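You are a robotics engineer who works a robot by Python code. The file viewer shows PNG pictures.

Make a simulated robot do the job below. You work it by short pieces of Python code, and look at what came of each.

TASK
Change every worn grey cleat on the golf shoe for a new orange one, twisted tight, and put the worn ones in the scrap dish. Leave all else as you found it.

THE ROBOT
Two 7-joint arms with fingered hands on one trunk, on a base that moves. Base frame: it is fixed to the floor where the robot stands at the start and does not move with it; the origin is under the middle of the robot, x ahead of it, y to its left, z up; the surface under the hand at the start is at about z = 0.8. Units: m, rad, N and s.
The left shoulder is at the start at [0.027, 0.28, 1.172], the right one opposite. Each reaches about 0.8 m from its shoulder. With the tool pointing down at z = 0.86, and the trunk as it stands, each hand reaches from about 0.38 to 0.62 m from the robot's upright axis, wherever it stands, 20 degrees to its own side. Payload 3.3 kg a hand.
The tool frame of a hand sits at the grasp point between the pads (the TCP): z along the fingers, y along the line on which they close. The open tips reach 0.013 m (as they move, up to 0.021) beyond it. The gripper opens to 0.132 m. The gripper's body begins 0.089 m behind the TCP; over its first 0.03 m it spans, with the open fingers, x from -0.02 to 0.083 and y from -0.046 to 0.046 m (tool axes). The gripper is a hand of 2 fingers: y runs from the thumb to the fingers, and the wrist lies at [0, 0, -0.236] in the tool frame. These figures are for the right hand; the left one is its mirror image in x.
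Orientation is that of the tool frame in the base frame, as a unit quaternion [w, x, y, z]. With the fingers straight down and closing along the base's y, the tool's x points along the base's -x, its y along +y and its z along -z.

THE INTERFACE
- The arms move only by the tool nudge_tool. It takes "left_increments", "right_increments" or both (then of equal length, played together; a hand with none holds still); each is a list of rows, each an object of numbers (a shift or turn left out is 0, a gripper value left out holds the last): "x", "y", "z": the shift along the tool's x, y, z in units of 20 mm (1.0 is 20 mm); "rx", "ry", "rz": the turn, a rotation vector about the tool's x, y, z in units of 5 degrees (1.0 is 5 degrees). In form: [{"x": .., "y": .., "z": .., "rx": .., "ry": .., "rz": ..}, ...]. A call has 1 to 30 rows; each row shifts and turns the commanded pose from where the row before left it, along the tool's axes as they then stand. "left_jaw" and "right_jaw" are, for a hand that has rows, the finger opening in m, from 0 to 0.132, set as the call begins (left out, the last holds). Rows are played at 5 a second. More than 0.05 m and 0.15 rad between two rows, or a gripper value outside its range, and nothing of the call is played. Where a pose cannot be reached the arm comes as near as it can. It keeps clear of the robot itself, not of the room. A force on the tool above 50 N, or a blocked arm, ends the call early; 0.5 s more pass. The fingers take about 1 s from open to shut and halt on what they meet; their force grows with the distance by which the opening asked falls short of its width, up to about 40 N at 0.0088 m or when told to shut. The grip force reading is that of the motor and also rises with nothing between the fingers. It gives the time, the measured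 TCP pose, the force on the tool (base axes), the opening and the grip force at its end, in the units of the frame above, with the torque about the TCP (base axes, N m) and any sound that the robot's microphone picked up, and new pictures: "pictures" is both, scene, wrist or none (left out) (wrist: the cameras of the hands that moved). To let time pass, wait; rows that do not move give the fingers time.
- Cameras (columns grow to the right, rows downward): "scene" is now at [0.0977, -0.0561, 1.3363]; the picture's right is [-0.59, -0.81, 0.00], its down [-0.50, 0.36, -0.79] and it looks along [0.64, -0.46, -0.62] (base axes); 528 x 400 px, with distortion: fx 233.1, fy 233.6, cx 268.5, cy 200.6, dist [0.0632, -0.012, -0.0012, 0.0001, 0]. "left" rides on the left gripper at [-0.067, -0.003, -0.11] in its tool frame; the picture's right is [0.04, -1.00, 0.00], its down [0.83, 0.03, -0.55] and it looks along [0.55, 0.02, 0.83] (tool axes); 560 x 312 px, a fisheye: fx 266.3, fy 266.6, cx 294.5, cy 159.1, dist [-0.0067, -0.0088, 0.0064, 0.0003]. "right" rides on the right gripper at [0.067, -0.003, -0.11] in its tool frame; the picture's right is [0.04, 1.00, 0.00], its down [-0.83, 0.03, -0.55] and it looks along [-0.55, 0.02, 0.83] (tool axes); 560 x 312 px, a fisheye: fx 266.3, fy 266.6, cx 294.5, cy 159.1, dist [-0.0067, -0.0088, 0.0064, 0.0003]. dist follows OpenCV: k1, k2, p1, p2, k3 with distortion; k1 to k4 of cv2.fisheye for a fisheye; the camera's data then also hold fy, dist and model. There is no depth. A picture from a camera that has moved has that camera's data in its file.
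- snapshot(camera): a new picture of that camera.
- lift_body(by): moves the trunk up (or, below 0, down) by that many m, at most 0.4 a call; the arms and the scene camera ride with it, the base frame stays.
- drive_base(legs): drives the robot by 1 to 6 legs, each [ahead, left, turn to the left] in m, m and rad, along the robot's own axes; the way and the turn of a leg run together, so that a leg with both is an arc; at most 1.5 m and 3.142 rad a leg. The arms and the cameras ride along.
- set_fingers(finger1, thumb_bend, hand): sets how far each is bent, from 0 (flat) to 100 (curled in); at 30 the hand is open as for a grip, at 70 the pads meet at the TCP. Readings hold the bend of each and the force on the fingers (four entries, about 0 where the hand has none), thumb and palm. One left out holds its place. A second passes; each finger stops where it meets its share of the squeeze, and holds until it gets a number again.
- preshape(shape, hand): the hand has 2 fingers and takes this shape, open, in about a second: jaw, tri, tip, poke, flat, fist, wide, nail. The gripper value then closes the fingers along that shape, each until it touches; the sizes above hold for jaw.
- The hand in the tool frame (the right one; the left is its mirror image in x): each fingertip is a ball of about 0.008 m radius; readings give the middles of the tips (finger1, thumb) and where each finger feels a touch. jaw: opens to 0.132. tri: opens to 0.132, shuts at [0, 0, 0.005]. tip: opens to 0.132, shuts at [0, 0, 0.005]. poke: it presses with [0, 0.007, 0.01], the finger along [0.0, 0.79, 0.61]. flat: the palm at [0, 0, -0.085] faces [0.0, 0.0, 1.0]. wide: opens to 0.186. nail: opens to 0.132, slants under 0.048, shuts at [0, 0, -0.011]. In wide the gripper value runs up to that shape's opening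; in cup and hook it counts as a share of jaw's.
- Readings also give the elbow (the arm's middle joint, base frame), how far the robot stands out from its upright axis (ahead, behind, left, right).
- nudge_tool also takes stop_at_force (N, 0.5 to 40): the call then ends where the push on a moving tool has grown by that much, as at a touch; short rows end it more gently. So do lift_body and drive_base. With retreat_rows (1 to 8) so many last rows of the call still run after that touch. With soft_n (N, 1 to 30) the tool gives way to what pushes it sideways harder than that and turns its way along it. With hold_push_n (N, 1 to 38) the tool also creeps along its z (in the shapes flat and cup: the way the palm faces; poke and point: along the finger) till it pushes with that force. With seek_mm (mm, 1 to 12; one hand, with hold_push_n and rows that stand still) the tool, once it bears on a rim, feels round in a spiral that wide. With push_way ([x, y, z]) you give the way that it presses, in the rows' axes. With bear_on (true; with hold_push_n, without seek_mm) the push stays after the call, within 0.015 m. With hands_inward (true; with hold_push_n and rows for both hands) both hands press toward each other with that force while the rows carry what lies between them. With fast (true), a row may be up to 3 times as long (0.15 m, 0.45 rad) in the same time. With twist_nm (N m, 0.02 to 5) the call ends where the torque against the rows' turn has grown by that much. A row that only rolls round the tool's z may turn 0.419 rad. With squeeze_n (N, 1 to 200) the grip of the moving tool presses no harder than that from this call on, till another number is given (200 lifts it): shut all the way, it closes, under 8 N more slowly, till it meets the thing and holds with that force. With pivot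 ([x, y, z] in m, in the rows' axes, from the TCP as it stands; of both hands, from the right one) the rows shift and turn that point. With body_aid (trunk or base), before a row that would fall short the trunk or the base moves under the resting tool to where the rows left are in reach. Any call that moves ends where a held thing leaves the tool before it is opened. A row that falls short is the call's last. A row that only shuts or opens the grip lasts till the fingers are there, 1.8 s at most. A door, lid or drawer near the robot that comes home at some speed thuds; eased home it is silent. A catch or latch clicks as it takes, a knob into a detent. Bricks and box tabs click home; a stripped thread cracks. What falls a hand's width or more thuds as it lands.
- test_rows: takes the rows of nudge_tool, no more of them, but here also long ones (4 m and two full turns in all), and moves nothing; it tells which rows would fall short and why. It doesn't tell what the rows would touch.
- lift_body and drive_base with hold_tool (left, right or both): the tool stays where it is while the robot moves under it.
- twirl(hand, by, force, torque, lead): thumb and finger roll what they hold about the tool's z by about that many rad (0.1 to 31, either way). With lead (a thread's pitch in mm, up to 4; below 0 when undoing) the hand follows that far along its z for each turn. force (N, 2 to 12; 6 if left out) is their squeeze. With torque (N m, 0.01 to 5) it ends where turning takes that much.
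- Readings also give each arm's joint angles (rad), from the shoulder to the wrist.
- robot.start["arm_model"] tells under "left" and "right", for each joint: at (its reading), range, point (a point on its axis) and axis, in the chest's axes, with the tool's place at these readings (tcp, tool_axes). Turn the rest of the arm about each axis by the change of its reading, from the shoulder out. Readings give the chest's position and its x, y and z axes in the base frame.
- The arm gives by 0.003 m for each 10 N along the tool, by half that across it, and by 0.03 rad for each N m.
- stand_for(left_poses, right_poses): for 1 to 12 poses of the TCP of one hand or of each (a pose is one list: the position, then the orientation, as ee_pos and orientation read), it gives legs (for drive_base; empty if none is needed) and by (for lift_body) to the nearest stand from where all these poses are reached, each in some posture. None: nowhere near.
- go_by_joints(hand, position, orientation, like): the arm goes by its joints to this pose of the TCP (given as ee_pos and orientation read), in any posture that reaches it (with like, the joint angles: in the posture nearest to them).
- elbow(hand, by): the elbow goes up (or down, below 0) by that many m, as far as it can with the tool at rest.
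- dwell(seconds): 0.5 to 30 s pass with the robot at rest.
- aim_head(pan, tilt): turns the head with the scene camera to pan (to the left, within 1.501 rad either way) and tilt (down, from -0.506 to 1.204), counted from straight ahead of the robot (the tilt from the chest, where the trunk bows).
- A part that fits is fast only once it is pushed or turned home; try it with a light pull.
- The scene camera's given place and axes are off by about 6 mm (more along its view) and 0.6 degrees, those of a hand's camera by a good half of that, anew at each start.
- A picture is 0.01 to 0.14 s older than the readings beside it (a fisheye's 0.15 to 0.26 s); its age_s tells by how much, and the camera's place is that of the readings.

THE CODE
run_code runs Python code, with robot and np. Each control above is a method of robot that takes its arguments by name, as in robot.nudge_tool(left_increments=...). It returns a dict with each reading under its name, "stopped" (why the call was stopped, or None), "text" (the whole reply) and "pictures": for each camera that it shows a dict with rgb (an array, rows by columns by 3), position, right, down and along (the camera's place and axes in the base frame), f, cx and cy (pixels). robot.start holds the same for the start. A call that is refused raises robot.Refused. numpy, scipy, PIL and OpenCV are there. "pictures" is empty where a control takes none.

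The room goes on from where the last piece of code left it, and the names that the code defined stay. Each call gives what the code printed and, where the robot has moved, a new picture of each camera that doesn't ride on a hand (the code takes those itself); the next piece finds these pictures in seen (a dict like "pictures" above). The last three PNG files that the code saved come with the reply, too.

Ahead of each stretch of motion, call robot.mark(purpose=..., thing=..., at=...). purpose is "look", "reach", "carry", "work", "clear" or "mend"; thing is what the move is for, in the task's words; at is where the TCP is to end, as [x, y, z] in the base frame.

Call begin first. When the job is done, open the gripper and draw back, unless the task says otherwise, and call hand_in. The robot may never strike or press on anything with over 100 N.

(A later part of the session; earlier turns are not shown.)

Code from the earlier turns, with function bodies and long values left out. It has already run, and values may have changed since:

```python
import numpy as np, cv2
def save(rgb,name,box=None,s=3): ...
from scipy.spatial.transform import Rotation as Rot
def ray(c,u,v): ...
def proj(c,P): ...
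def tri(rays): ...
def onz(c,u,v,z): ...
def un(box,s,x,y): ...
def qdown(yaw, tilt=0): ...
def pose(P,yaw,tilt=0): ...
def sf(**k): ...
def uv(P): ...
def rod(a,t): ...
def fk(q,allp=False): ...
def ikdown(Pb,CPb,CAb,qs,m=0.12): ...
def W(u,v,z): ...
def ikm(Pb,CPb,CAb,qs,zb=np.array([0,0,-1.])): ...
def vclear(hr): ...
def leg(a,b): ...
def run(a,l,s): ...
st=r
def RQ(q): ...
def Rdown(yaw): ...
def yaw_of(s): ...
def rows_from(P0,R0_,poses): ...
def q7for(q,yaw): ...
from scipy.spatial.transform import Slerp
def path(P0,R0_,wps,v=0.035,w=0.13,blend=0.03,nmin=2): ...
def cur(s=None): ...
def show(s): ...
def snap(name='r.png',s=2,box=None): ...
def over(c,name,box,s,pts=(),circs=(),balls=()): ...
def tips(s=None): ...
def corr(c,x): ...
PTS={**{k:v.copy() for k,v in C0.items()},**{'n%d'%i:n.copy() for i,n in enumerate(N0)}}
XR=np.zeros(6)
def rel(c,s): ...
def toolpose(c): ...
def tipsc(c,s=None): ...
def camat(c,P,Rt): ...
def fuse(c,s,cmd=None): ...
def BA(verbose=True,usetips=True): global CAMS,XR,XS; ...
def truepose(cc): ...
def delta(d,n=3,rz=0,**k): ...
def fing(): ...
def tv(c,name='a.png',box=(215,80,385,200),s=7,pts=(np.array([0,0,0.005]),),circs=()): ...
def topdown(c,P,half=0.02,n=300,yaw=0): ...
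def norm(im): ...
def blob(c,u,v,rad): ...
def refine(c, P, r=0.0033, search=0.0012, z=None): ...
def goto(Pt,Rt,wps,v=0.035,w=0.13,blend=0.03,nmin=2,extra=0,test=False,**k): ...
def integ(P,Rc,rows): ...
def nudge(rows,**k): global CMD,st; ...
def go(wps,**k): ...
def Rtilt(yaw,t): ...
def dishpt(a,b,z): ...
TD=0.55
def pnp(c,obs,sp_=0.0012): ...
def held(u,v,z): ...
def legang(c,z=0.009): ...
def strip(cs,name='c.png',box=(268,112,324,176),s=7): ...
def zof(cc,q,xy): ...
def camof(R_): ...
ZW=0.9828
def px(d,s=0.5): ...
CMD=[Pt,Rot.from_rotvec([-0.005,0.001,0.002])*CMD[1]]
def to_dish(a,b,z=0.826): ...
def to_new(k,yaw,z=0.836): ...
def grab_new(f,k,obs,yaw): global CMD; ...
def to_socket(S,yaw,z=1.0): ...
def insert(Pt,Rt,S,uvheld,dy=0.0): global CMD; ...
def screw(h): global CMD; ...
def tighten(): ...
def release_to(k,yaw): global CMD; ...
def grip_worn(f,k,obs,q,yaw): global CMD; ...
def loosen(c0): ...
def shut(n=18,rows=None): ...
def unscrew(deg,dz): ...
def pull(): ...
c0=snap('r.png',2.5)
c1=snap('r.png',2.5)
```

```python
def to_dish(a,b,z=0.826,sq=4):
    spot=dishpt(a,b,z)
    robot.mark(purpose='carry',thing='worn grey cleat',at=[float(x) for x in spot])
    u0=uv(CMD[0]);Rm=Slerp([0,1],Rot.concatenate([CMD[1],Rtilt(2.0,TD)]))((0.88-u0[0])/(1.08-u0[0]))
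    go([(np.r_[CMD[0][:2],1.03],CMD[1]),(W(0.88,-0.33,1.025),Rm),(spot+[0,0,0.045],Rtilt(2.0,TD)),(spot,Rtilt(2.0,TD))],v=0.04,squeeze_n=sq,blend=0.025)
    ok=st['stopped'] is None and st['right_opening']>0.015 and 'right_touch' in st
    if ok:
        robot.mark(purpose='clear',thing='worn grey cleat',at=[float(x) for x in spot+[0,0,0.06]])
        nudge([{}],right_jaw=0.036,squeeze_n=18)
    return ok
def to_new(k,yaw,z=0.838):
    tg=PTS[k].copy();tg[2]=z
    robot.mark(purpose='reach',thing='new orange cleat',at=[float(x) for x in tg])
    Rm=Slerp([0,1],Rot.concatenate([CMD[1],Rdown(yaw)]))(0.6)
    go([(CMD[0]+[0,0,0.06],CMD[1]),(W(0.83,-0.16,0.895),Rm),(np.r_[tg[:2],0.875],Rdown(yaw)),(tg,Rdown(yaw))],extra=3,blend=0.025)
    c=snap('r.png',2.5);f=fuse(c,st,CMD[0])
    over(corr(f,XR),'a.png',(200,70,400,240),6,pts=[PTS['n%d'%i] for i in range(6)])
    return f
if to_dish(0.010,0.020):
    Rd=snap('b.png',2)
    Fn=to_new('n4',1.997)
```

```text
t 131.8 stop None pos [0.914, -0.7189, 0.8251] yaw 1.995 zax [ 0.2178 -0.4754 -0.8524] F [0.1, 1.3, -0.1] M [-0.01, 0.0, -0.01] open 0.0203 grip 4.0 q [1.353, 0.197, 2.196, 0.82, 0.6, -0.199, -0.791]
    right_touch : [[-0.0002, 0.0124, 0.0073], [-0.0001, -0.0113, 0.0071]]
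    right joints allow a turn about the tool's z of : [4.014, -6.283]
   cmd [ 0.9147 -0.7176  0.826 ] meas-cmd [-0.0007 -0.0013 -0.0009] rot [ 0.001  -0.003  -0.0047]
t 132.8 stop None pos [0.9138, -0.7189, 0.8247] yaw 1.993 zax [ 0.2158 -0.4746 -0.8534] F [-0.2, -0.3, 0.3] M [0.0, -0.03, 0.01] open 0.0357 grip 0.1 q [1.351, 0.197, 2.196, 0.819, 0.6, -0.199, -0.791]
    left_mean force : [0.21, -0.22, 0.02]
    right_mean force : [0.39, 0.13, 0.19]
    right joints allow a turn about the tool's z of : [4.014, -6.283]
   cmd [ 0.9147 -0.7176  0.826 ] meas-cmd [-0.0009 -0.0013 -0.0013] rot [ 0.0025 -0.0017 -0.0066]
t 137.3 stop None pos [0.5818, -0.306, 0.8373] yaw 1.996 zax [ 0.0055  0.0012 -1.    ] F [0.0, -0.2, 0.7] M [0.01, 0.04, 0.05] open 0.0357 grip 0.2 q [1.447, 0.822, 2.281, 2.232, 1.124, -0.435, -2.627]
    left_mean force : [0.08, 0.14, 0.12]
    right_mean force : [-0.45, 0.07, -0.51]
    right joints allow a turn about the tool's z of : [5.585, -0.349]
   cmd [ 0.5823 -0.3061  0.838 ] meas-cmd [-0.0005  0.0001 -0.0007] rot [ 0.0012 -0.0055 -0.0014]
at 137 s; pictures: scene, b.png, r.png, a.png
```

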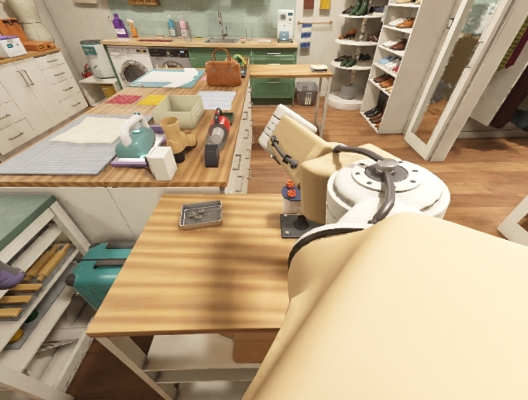

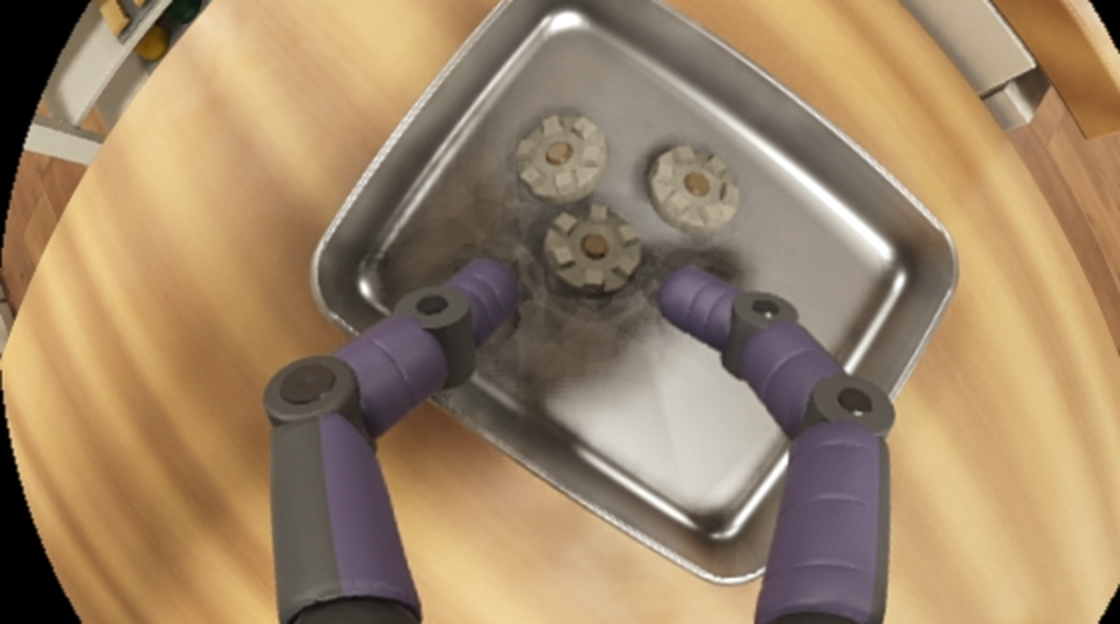

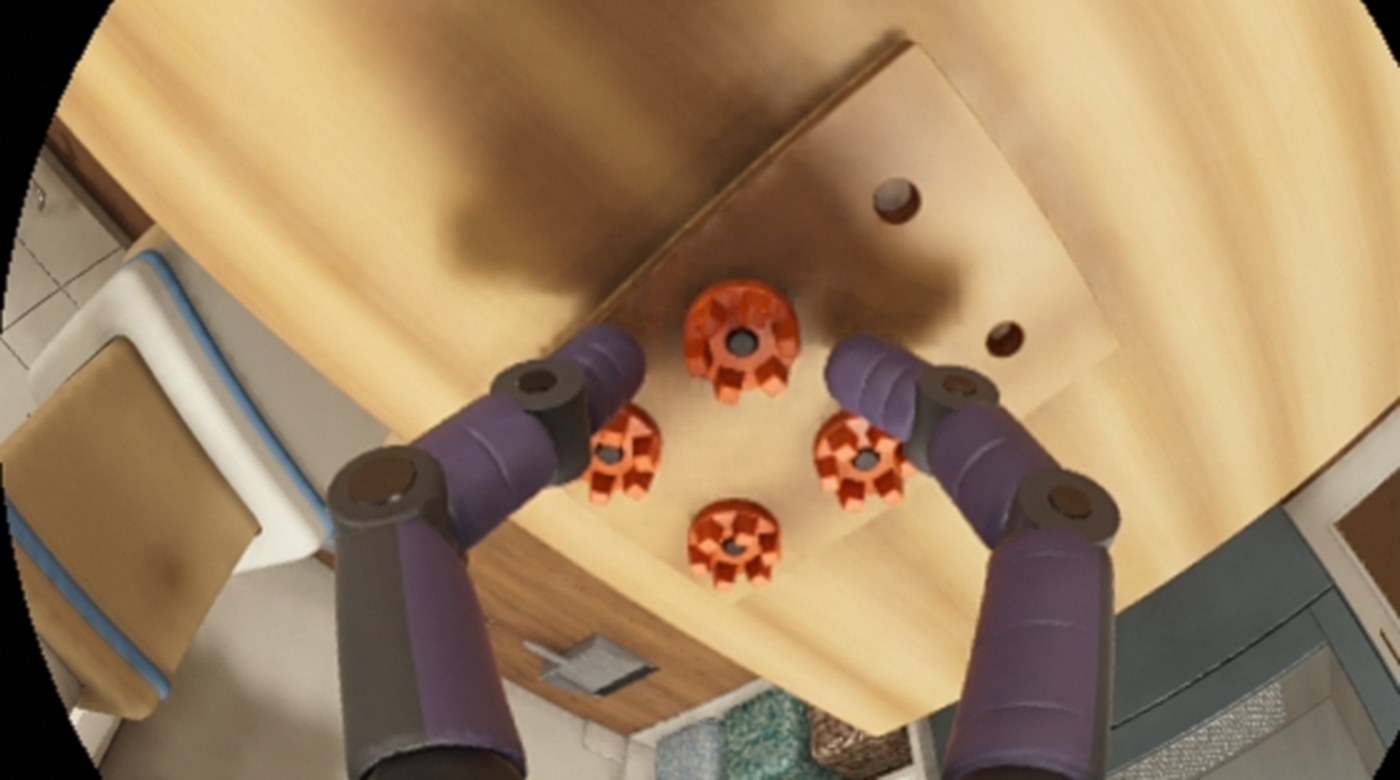

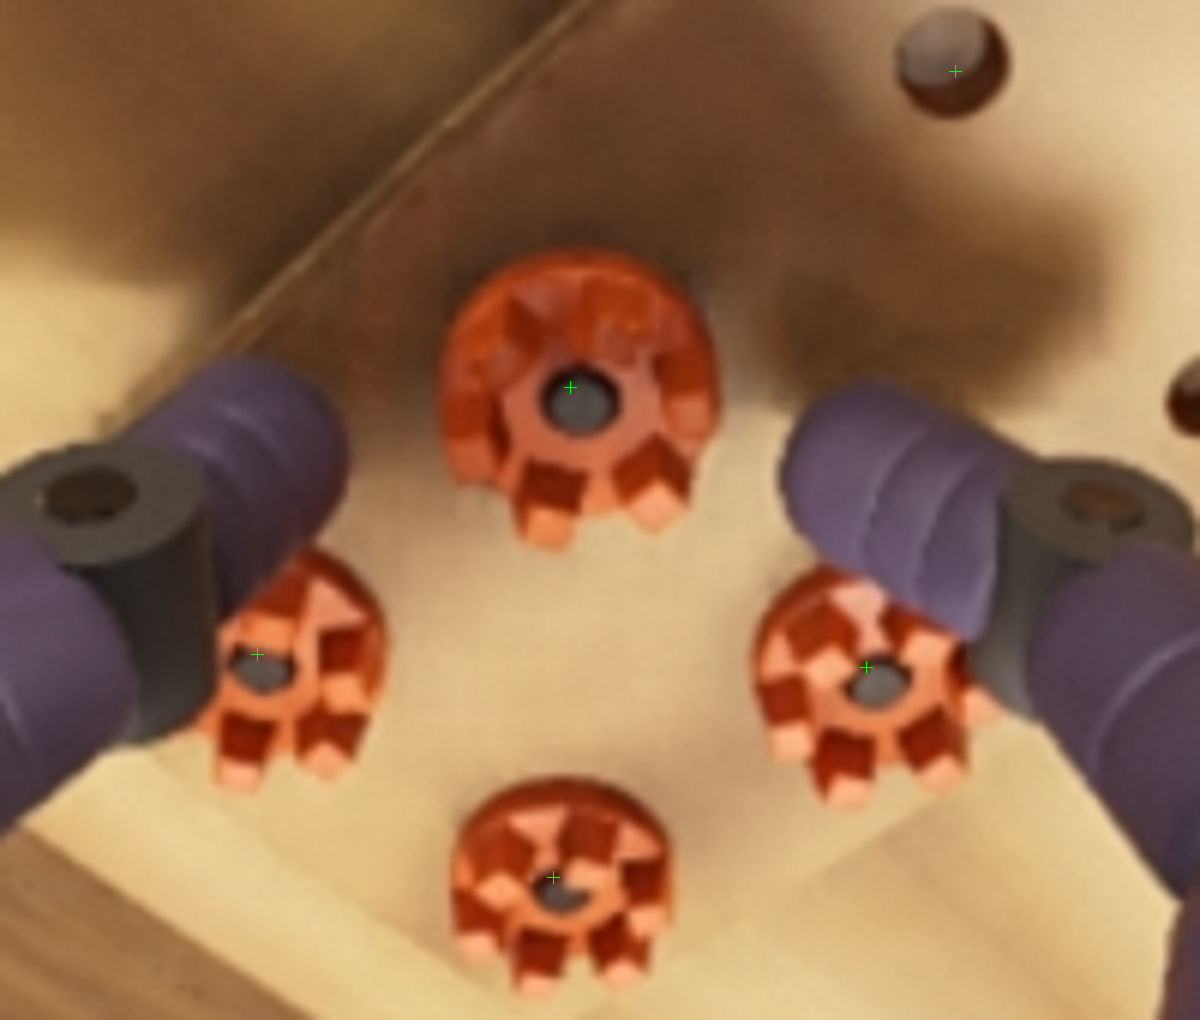

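```python
def zo(d,s=0.3,box=(200,70),sc=6): return [(PTS[k],np.array(un(box,sc,*v)),s) for k,v in d.items()]
def hole(k,q): return [(PTS[k]-[0,0,0.0055],np.array(un((0,0),2.5,*q)),0.6)]
def grab_new(f,k,obs,yaw):
    global CMD
    Pt,Rt,cc=pnp(f,obs,0.002);print(Pt,Pt-CMD[0],Rt.apply([0,0,1]))
    g=PTS[k]+[0,0,0.0093]-(Pt-CMD[0])
    robot.mark(purpose='reach',thing='new orange cleat',at=[float(x) for x in g])
    go([(g,Rdown(yaw))],nmin=2)
    shut(18)
    c=snap('r.png',2.5);tv(c,'b.png',pts=[np.array([0,0,0.009])])
    return 0.017<st['right_opening']<0.026 and st['right_grip_force']>14
def to_socket(S,yaw,z=1.0):
    hv=np.r_[S[:2],z];s_=uv(hv);u0=uv(CMD[0])
    robot.mark(purpose='carry',thing='new orange cleat',at=[float(x) for x in hv])
    sl=Slerp([0,1],Rot.concatenate([CMD[1],Rdown(yaw)]))
    go([(CMD[0]+[0,0,0.06],CMD[1]),(W(0.8*u0[0]+0.2*s_[0],min(u0[1],-0.12)-0.02,0.99),sl(0.4)),(W(0.4*u0[0]+0.6*s_[0],-0.24,1.035),sl(0.8)),(np.r_[S[:2],1.03],Rdown(yaw)),(hv,Rdown(yaw))],extra=3,blend=0.02)
    c=snap('r.png',2.5);f=fuse(c,st,CMD[0])
    over(corr(f,XR),'a.png',(215,80,385,200),7,circs=[(np.r_[S[:2],0.9708],0.015),(np.r_[S[:2],0.9652],0.015)],pts=[np.r_[S[:2],0.9708]])
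    return f
ob=zo({'n4':(580,403)},0.2)+zo({'n5':(263,668),'n1':(877,682),'n2':(561,890)},0.5)+hole('n3',(897,201))+hole('n0',(1004,339))
if grab_new(Fn,'n4',ob,1.997):
    Fs=to_socket(PTS['D'],2.1)
```

```text
pnp res [-0.4 -0.9  0.5  0.3 -0.4 -0.3  0.1  0.3  0.1  1.2  0.8  1.4]
[ 0.5833 -0.3062  0.8365] [ 0.001  -0.0001 -0.0015] [ 0.0049  0.0014 -1.    ]
t 138.2 stop None pos [0.5816, -0.3075, 0.8281] yaw 1.996 zax [ 0.0055  0.0012 -1.    ] F [-0.2, -0.4, 0.1] M [0.0, 0.0, -0.01] open 0.0357 grip 0.0 q [1.419, 0.826, 2.323, 2.201, 1.101, -0.449, -2.601]
    right joints allow a turn about the tool's z of : [5.585, -0.349]
   cmd [ 0.5813 -0.306   0.8295] meas-cmd [ 0.0003 -0.0015 -0.0014] rot [ 0.0012 -0.0055 -0.0014]
t 139.7 stop None pos [0.5819, -0.3073, 0.8279] yaw 1.996 zax [ 0.0055  0.0012 -1.    ] F [-0.3, 0.5, -0.4] M [-0.02, 0.0, -0.01] open 0.0215 grip 18.1 q [1.419, 0.826, 2.325, 2.201, 1.101, -0.449, -2.601]
    left_mean force : [0.01, -0.23, -0.23]
    right_mean force : [-0.16, -0.09, 0.84]
    right_touch : [[0.0006, 0.0129, 0.0046], [-0.0001, -0.0111, 0.0053]]
    right joints allow a turn about the tool's z of : [5.585, -0.349]
   cmd [ 0.5813 -0.306   0.8295] meas-cmd [ 0.0006 -0.0013 -0.0016] rot [ 0.0012 -0.0055 -0.0014]
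{'bend': [64.0, 64.0], 'finger forces': [15.3, 0.0, 0.1, 0.0, 15.3, 0.1], 'fingertips': [[-0.0005, 0.018, 0.0059], [-0.0002, -0.018, 0.0036]], 'touch': [[0.0006, 0.0129, 0.0046], [-0.0001, -0.0111, 0.0053]]}
t 143.0 stop None pos [0.4766, -0.4957, 0.9994] yaw 2.097 zax [ 0.001   0.0017 -1.    ] F [-0.4, 0.9, 0.0] M [0.0, 0.0, 0.03] open 0.0212 grip 18.1 q [2.166, 0.871, 1.559, 1.482, 1.148, 0.401, -2.182]
    left_mean force : [0.26, 0.06, -0.03]
    right_mean force : [0.25, -0.06, -0.1]
    right_touch : [[-0.0007, 0.0126, 0.0051], [-0.0003, -0.0109, 0.0052]]
    right joints allow a turn about the tool's z of : [5.585, -0.873]
   cmd [ 0.4766 -0.4946  1.    ] meas-cmd [-0.     -0.0011 -0.0006] rot [ 0.0017 -0.001  -0.0029]
at 143 s; pictures: scene, b.png, r.png, a.png
```

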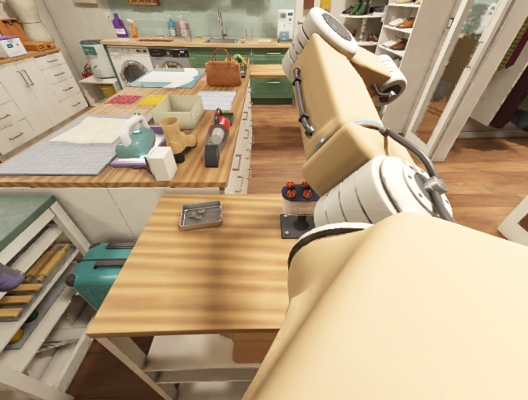

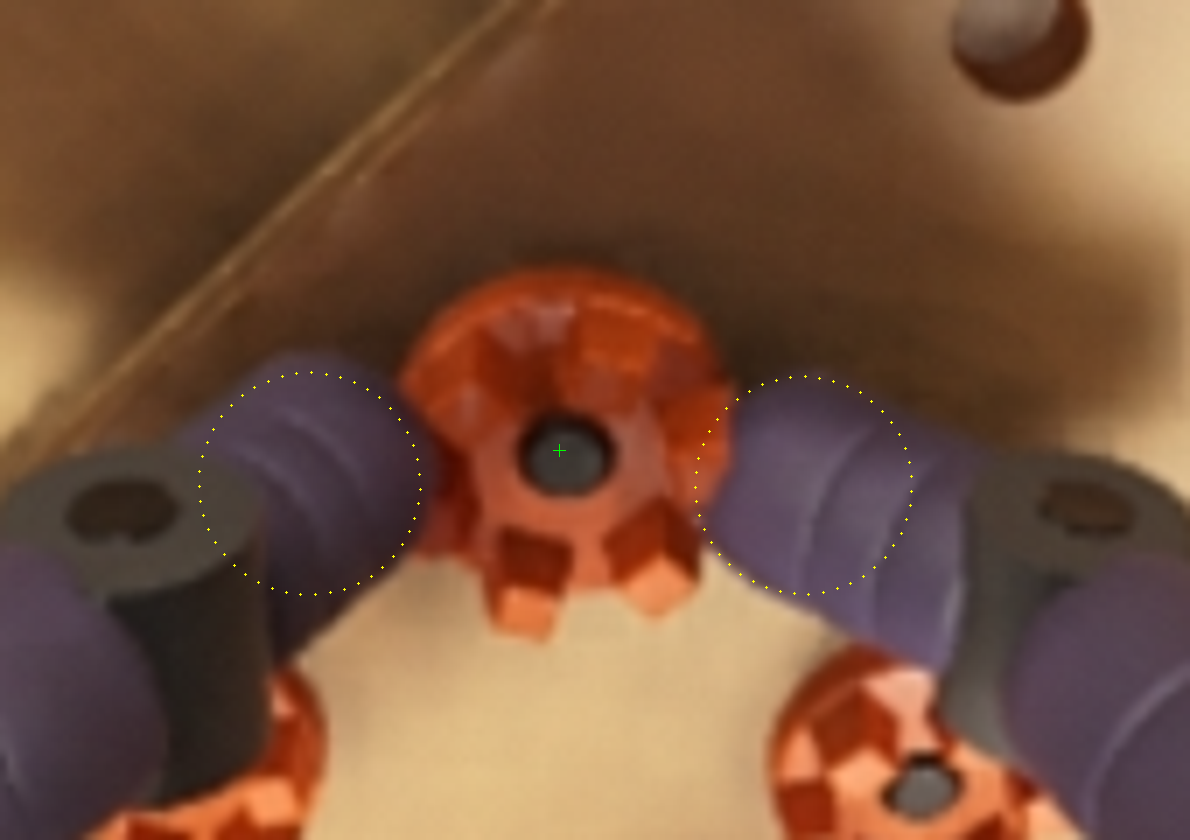

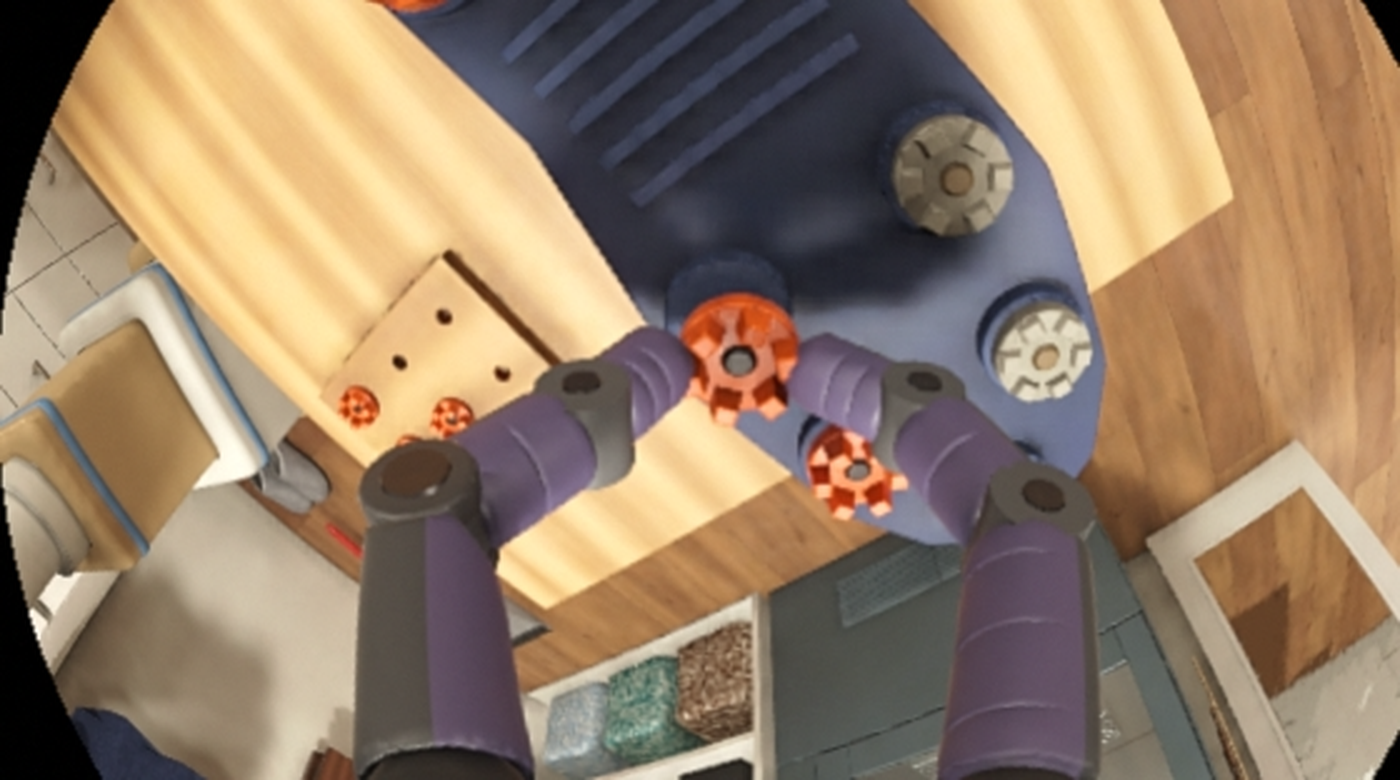

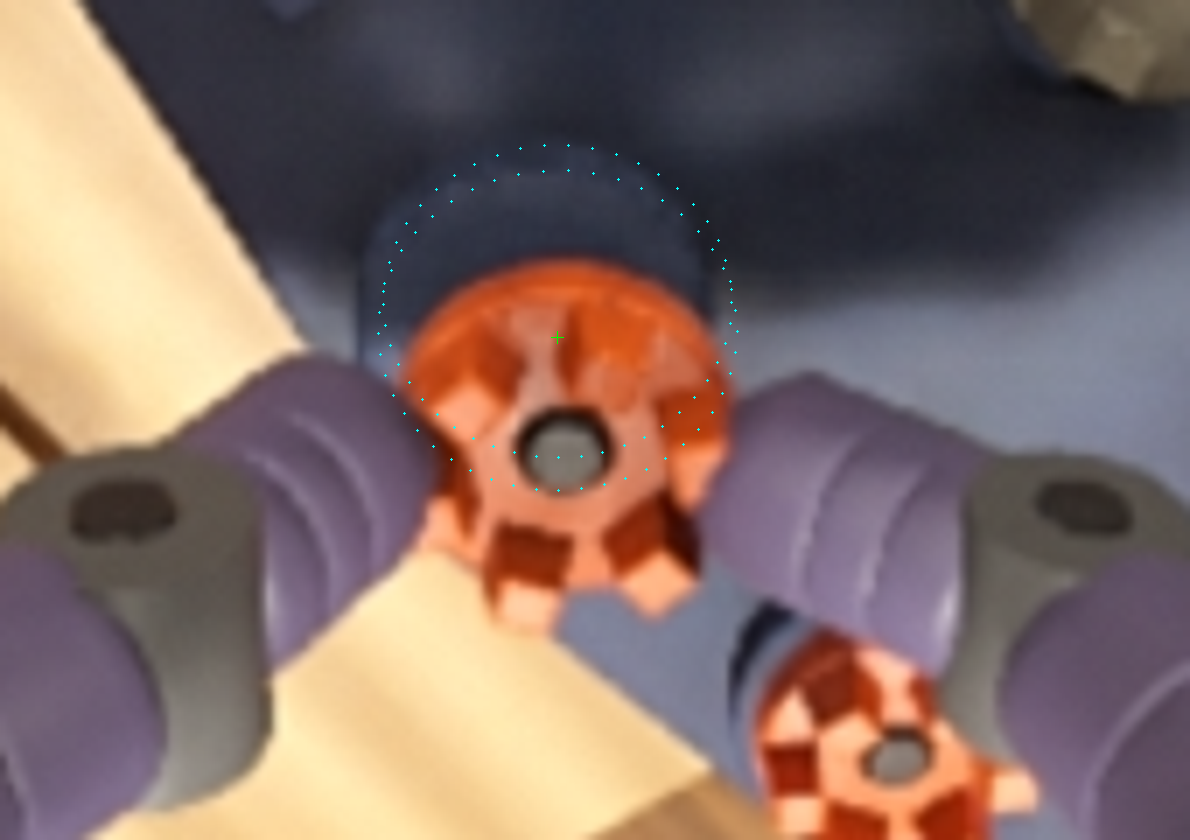

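```python
def check_socket(f,S,ob):
    Pt,Rt,cc=pnp(f,ob,0.002);print(Pt,Pt-CMD[0],Rt.apply([0,0,1]))
    im=cc|{'rgb':np.clip(255*(np.asarray(cc['rgb'])/255.)**0.6,0,255)}
    over(im,'a.png',(255,90,335,160),12,circs=[(np.r_[S[:2],0.9708],0.015),(np.r_[S[:2],0.9652],0.015)],pts=[np.r_[S[:2],0.9708]])
    return Pt,Rt
Pt,Rt=check_socket(Fs,PTS['D'],px({'C':(957,179),'B':(1046,357)},0.4)+[(PTS['o1'],np.array(un((215,80),7,898,757)),0.4)])
```

```text
pnp res [ 0.5  0.1 -0.7 -0.3  0.2  0.2]
[ 0.4748 -0.4952  0.9981] [-0.0018 -0.0006 -0.0019] [ 0.0019  0.0022 -1.    ]
at 143 s; pictures: a.png
```

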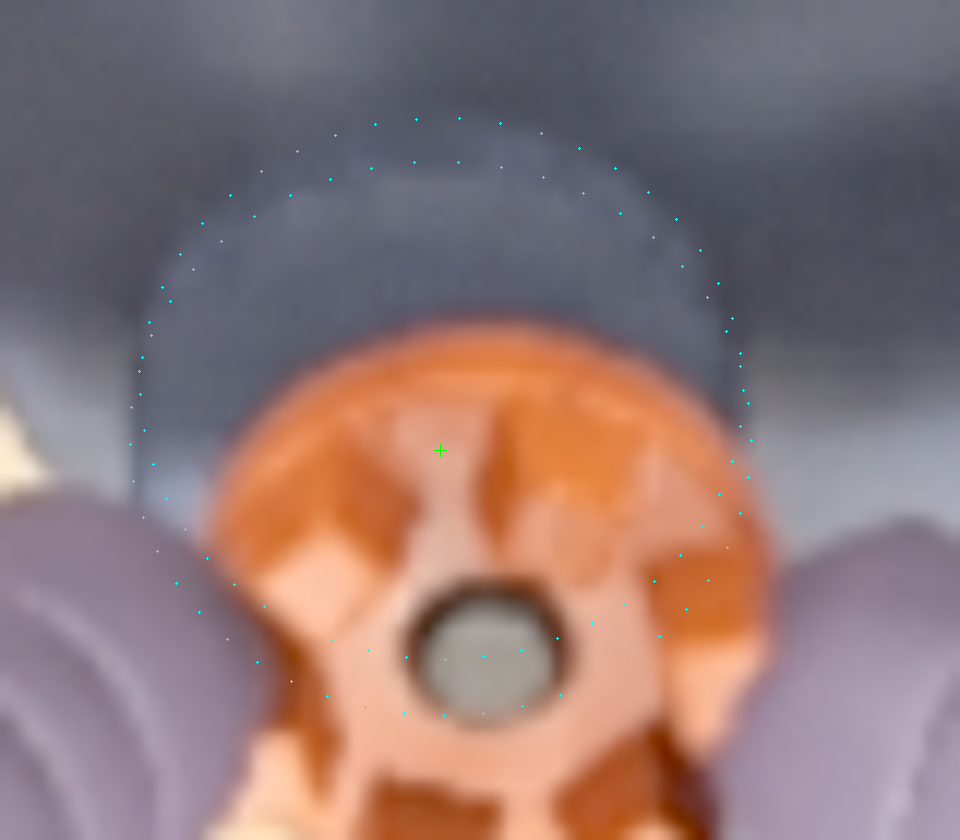

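```python
def install(Pt,Rt,S,q):
    h=insert(Pt,Rt,S,q)
    c=snap('r.png',2.5);tv(c,'b.png',pts=[np.array([0,0,0.009])])
    if st['right_ee_pos'][2]>0.9905: print('NOT IN');return
    y0=yaw_of(st);screw(h);a=np.degrees((y0-yaw_of(st))%(2*np.pi))
    c1=snap('r.png',2.5)
    if not(st['stopped'] and 245<a<285): tv(c1,pts=[np.array([0,0,0.009])]);print('CHECK');return
    nudge([{'rz':0.85}]*4+[{},{}],squeeze_n=25,twist_nm=0.45);fing()
    c2=snap('r.png',2.5);strip([c1,c2])
install(Pt,Rt,PTS['D'],(564,454))
```

```text
held [-0.0003  0.0004  0.009 ] corr [0.0023 0.0005 0.    ]
t 144.1 stop None pos [0.4774, -0.4952, 0.9876] yaw 2.094 zax [-0.0007  0.0027 -1.    ] F [-1.9, 0.6, 3.3] M [-0.03, 0.03, 0.01] open 0.0214 grip 17.3 q [2.135, 0.876, 1.597, 1.492, 1.127, 0.377, -2.189]
    right_touch : [[0.0004, 0.0122, 0.0048], [0.0002, -0.0121, 0.0049]]
    right joints allow a turn about the tool's z of : [5.585, -0.873]
   cmd [ 0.4789 -0.4941  0.9884] meas-cmd [-0.0015 -0.0011 -0.0008] rot [ 0.0027  0.0007 -0.0056]
t 149.1 stop stopped in row 22 (right hand): the torque grew by the amount asked; the commanded pose is now the measured one pos [0.4769, -0.4944, 0.9862] yaw -2.488 zax [ 0.0006  0.0044 -1.    ] F [-3.7, -0.8, -0.7] M [0.0, 0.03, 0.1] open 0.0214 grip 18.1 q [2.943, 0.897, 1.778, 1.621, 0.052, 0.606, 1.862]
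    right_touch : [[-0.0002, 0.012, 0.0049], [0.0, -0.0117, 0.0046]]
    right joints allow a turn about the tool's z of : [1.047, -5.411]
    stopped in row 22 (right hand) : the torque grew by the amount asked; the commanded pose is now the measured one
   cmd [ 0.4789 -0.4941  0.9884] meas-cmd [-0.002  -0.0003 -0.0022] rot [ 0.004  -0.0023  0.7789]
turned 262.5484645024896
t 150.6 stop None pos [0.4768, -0.4943, 0.9861] yaw -2.770 zax [ 0.0012  0.0043 -1.    ] F [-3.5, 2.1, -0.3] M [0.02, -0.02, 0.36] open 0.0214 grip 24.8 q [2.798, 0.888, 1.751, 1.609, 0.253, 0.597, 2.246]
    left_mean force : [0.37, -0.22, 0.1]
    right_mean force : [-2.91, 1.29, 0.05]
    right_touch : [[-0.0011, 0.0129, 0.0042], [0.0012, -0.0114, 0.0047]]
    right joints allow a turn about the tool's z of : [0.873, -5.76]
   cmd [ 0.4769 -0.4944  0.9862] meas-cmd [-0.0001  0.0001 -0.0001] rot [-0.0001 -0.0007  0.0151]
{'bend': [65.0, 64.0], 'finger forces': [23.1, 0.0, 0.0, 0.0, 26.5, 0.0], 'fingertips': [[-0.0001, 0.0166, 0.0037], [-0.0002, -0.018, 0.0036]], 'touch': [[-0.0011, 0.0129, 0.0042], [0.0012, -0.0114, 0.0047]]}
at 151 s; pictures: scene, b.png, r.png, c.png
```

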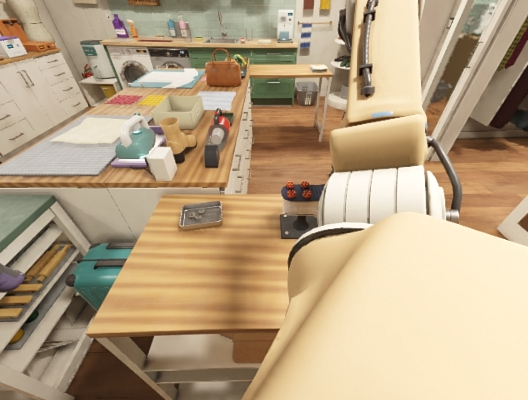

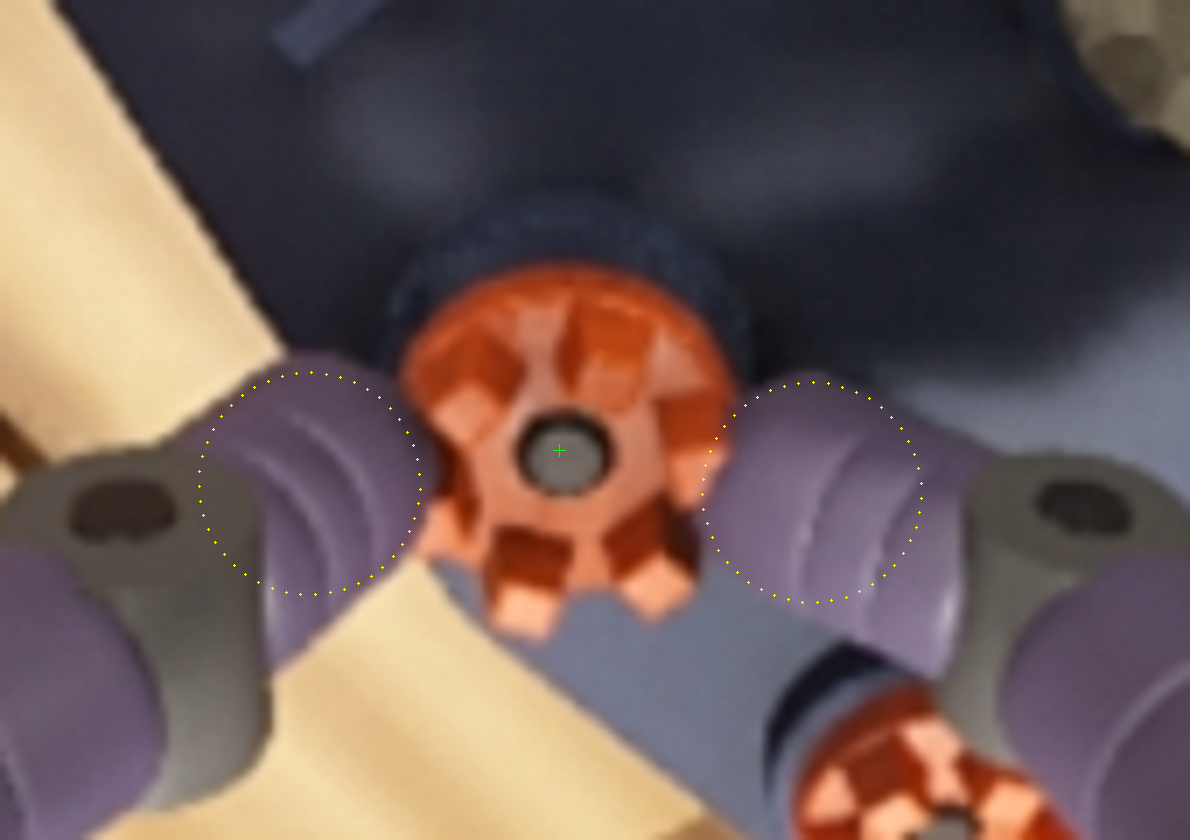

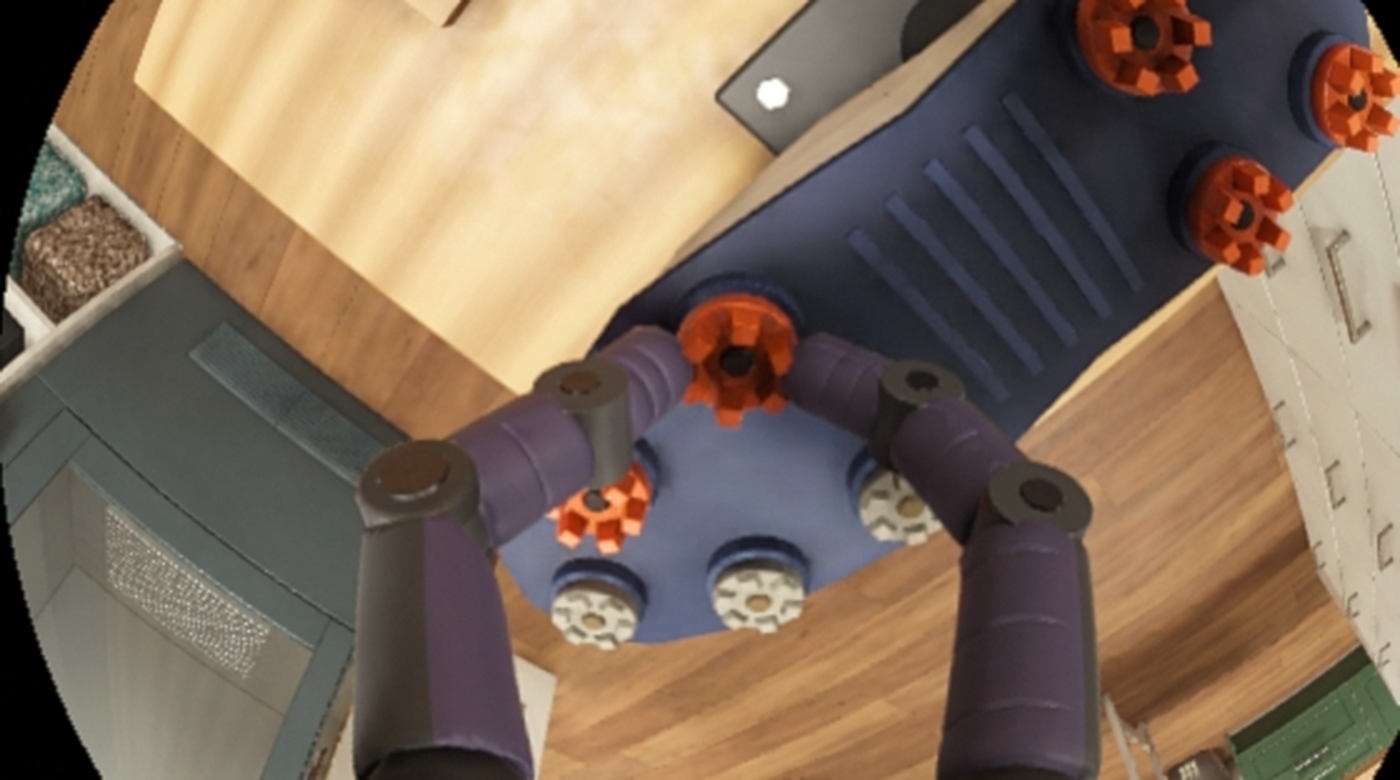

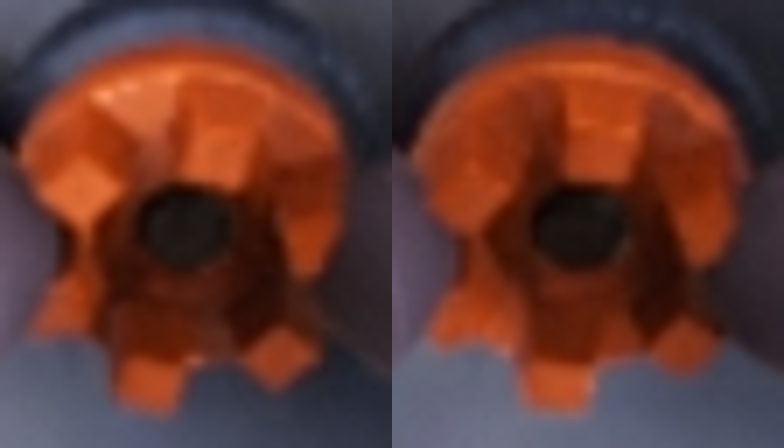

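```python
def release_to(k,yaw):
    global CMD
    robot.mark(purpose='clear',thing='new orange cleat',at=[float(CMD[0][0]),float(CMD[0][1]),1.01])
    nudge([{'rz':-0.1}],right_jaw=0.032)
    g=np.r_[PTS[k][:2],ZW+0.002]
    robot.mark(purpose='reach',thing='worn grey cleat',at=[float(x) for x in g])
    go([(np.r_[CMD[0][:2],1.014],CMD[1]),(np.r_[g[:2],1.014],Rdown(yaw)),(g,Rdown(yaw))],v=0.02,blend=0.012,extra=3,right_jaw=0.036);fing()
    c=snap('r.png',2.5);tv(c,pts=[np.array([0,0,0.0084])]);return fuse(c,st,CMD[0])
Fw=release_to('C',-2.77)
```

```text
t 151.2 stop None pos [0.4786, -0.496, 0.9862] yaw -2.765 zax [-0.0011  0.0059 -1.    ] F [-1.0, -0.2, -0.2] M [-0.01, 0.01, -0.03] open 0.0257 grip 0.0 q [2.768, 0.881, 1.744, 1.609, 0.298, 0.597, 2.265]
    right_touch : [None, [-0.0008, -0.0136, 0.0051]]
    right joints allow a turn about the tool's z of : [0.873, -5.76]
   cmd [ 0.4769 -0.4944  0.9862] meas-cmd [ 0.0017 -0.0016  0.    ] rot [0.0015 0.0017 0.0107]
t 153.3 stop None pos [0.4568, -0.5525, 0.9848] yaw -2.763 zax [ 0.0027 -0.0036 -1.    ] F [0.5, 0.2, -0.8] M [0.0, 0.03, 0.02] open 0.0363 grip 0.0 q [2.649, 1.018, 1.82, 1.251, 0.412, 0.77, 2.409]
    left_mean force : [-0.03, 0.15, -0.28]
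    right_mean force : [0.07, 0.13, -0.17]
    right joints allow a turn about the tool's z of : [0.873, -6.109]
   cmd [ 0.4559 -0.551   0.9848] meas-cmd [ 0.0009 -0.0015 -0.    ] rot [-0.0036 -0.0027  0.0067]
{'bend': [60.0, 59.0], 'finger forces': [0.1, 0.0, 0.1, 0.0, 0.0, 0.0], 'fingertips': [[0.0, 0.0248, 0.0046], [0.0009, -0.0258, 0.0037]]}
at 153 s; pictures: scene, r.png, a.png
```

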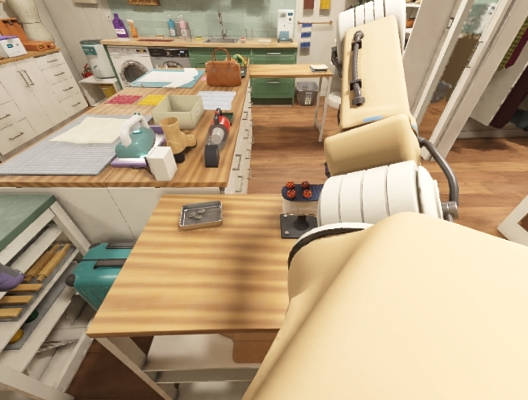

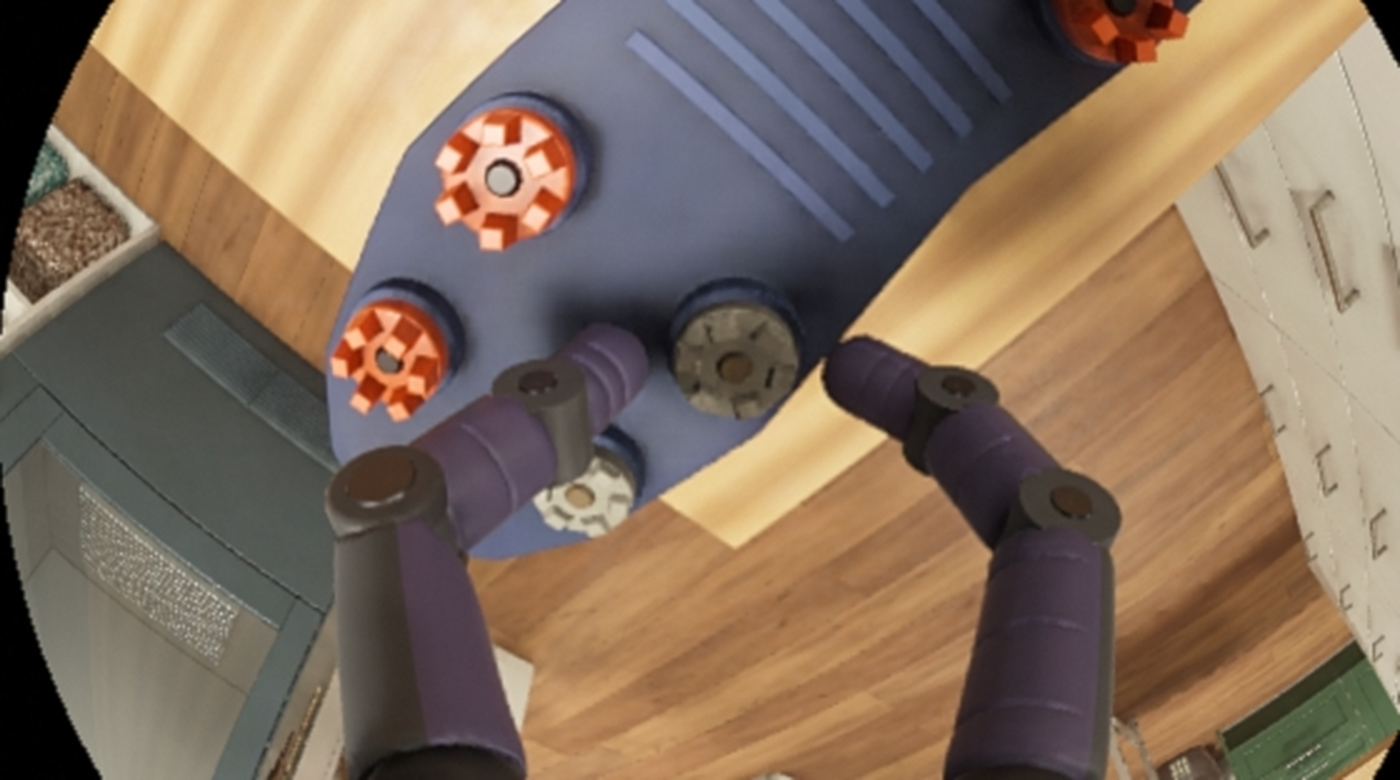

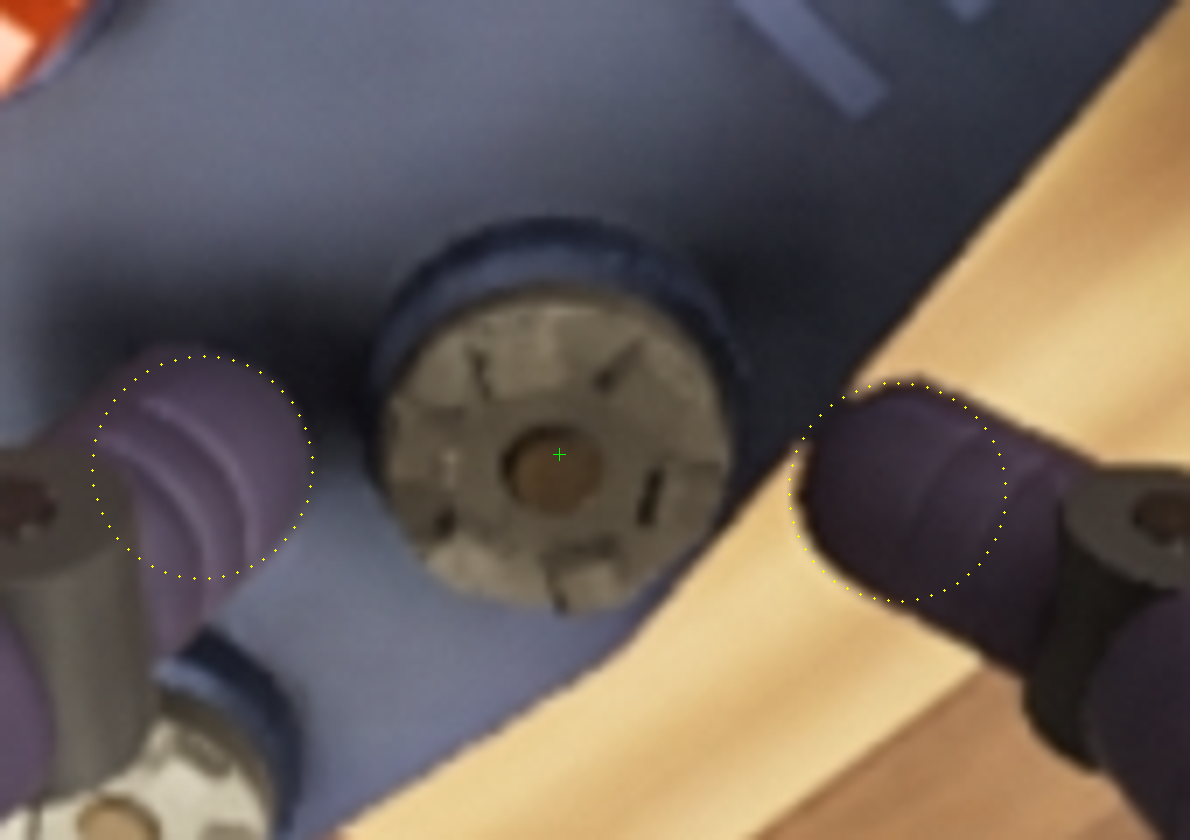

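```python
def grip_worn(f,k,obs,q,yaw):
    global CMD
    Pt,Rt,cc=pnp(f,obs+[(PTS[k],np.array(un((215,80),7,*q)),0.2)],0.002);print(Pt,Pt-CMD[0],Rt.apply([0,0,1]))
    CMD=[Pt,Rot.concatenate([Rt,cur()[1]]).mean()]
    g=np.r_[PTS[k][:2],PTS[k][2]+0.0061]
    robot.mark(purpose='work',thing='worn grey cleat',at=[float(x) for x in g])
    shut(18,rows_from(*CMD,[(g,Rdown(yaw))]))
    c0=snap('r.png',2.5);tv(c0,'b.png',pts=[np.array([0,0,0.0061])]);return c0
def loosen(c0):
    nudge([{'z':0.05},{'z':0.03,'rz':-0.3}]+[{'rz':-0.8}]*5+[{}],squeeze_n=26,twist_nm=0.5);fing()
    c1=snap('r.png',2.5);strip([c0,c1])
c0=grip_worn(Fw,'C',px({'D':(501,178),'o1':(389,361),'B':(580,496)},0.45),(553,470),-2.77)
if st['right_grip_force']>15: loosen(c0)
```

```text
pnp res [ 1.4  0.5 -1.6  0.9  0.2  0.1 -0.2 -0.6]
[ 0.4567 -0.5511  0.9842] [ 0.0009 -0.0001 -0.0006] [ 0.0028 -0.0033 -1.    ]
t 154.4 stop None pos [0.4554, -0.5522, 0.9821] yaw -2.770 zax [-0.0059 -0.0011 -1.    ] F [-0.3, 0.0, -0.1] M [-0.03, 0.01, 0.01] open 0.0228 grip 18.2 q [2.637, 1.021, 1.833, 1.246, 0.401, 0.77, 2.416]
    left_mean force : [0.05, 0.09, 0.12]
    right_mean force : [0.4, 0.14, -0.29]
    right_touch : [[-0.0004, 0.0131, 0.0056], [0.0002, -0.0133, 0.0057]]
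    right joints allow a turn about the tool's z of : [0.873, -6.109]
   cmd [ 0.4559 -0.551   0.9828] meas-cmd [-0.0005 -0.0012 -0.0007] rot [-0.0011  0.0059  0.0005]
{'bend': [64.0, 63.0], 'finger forces': [4.4, 0.0, 0.1, 0.0, 4.1, 0.0], 'fingertips': [[-0.0004, 0.0179, 0.0049], [0.0004, -0.0188, 0.0041]], 'touch': [[-0.0004, 0.0131, 0.0056], [0.0002, -0.0133, 0.0057]]}
t 156.1 stop None pos [0.4554, -0.5522, 0.9826] yaw -2.405 zax [-0.0059  0.0042 -1.    ] F [-1.2, 0.1, 5.8] M [-0.05, 0.0, -0.13] open 0.0225 grip 25.6 q [2.564, 1.026, 1.812, 1.213, 0.529, 0.763, 2.14]
    right_touch : [[-0.0003, 0.0128, 0.0051], [-0.0003, -0.012, 0.005]]
    right joints allow a turn about the tool's z of : [1.396, -5.76]
   cmd [ 0.4559 -0.551   0.9812] meas-cmd [-0.0005 -0.0012  0.0014] rot [ 0.0041  0.0059 -0.0103]
{'bend': [65.0, 64.0], 'finger forces': [22.6, 0.0, 0.0, 0.0, 23.4, 0.0], 'fingertips': [[-0.0001, 0.0166, 0.0043], [-0.0001, -0.017, 0.0035]], 'touch': [[-0.0003, 0.0128, 0.0051], [-0.0003, -0.012, 0.005]]}
at 156 s; pictures: scene, b.png, r.png, c.png
```

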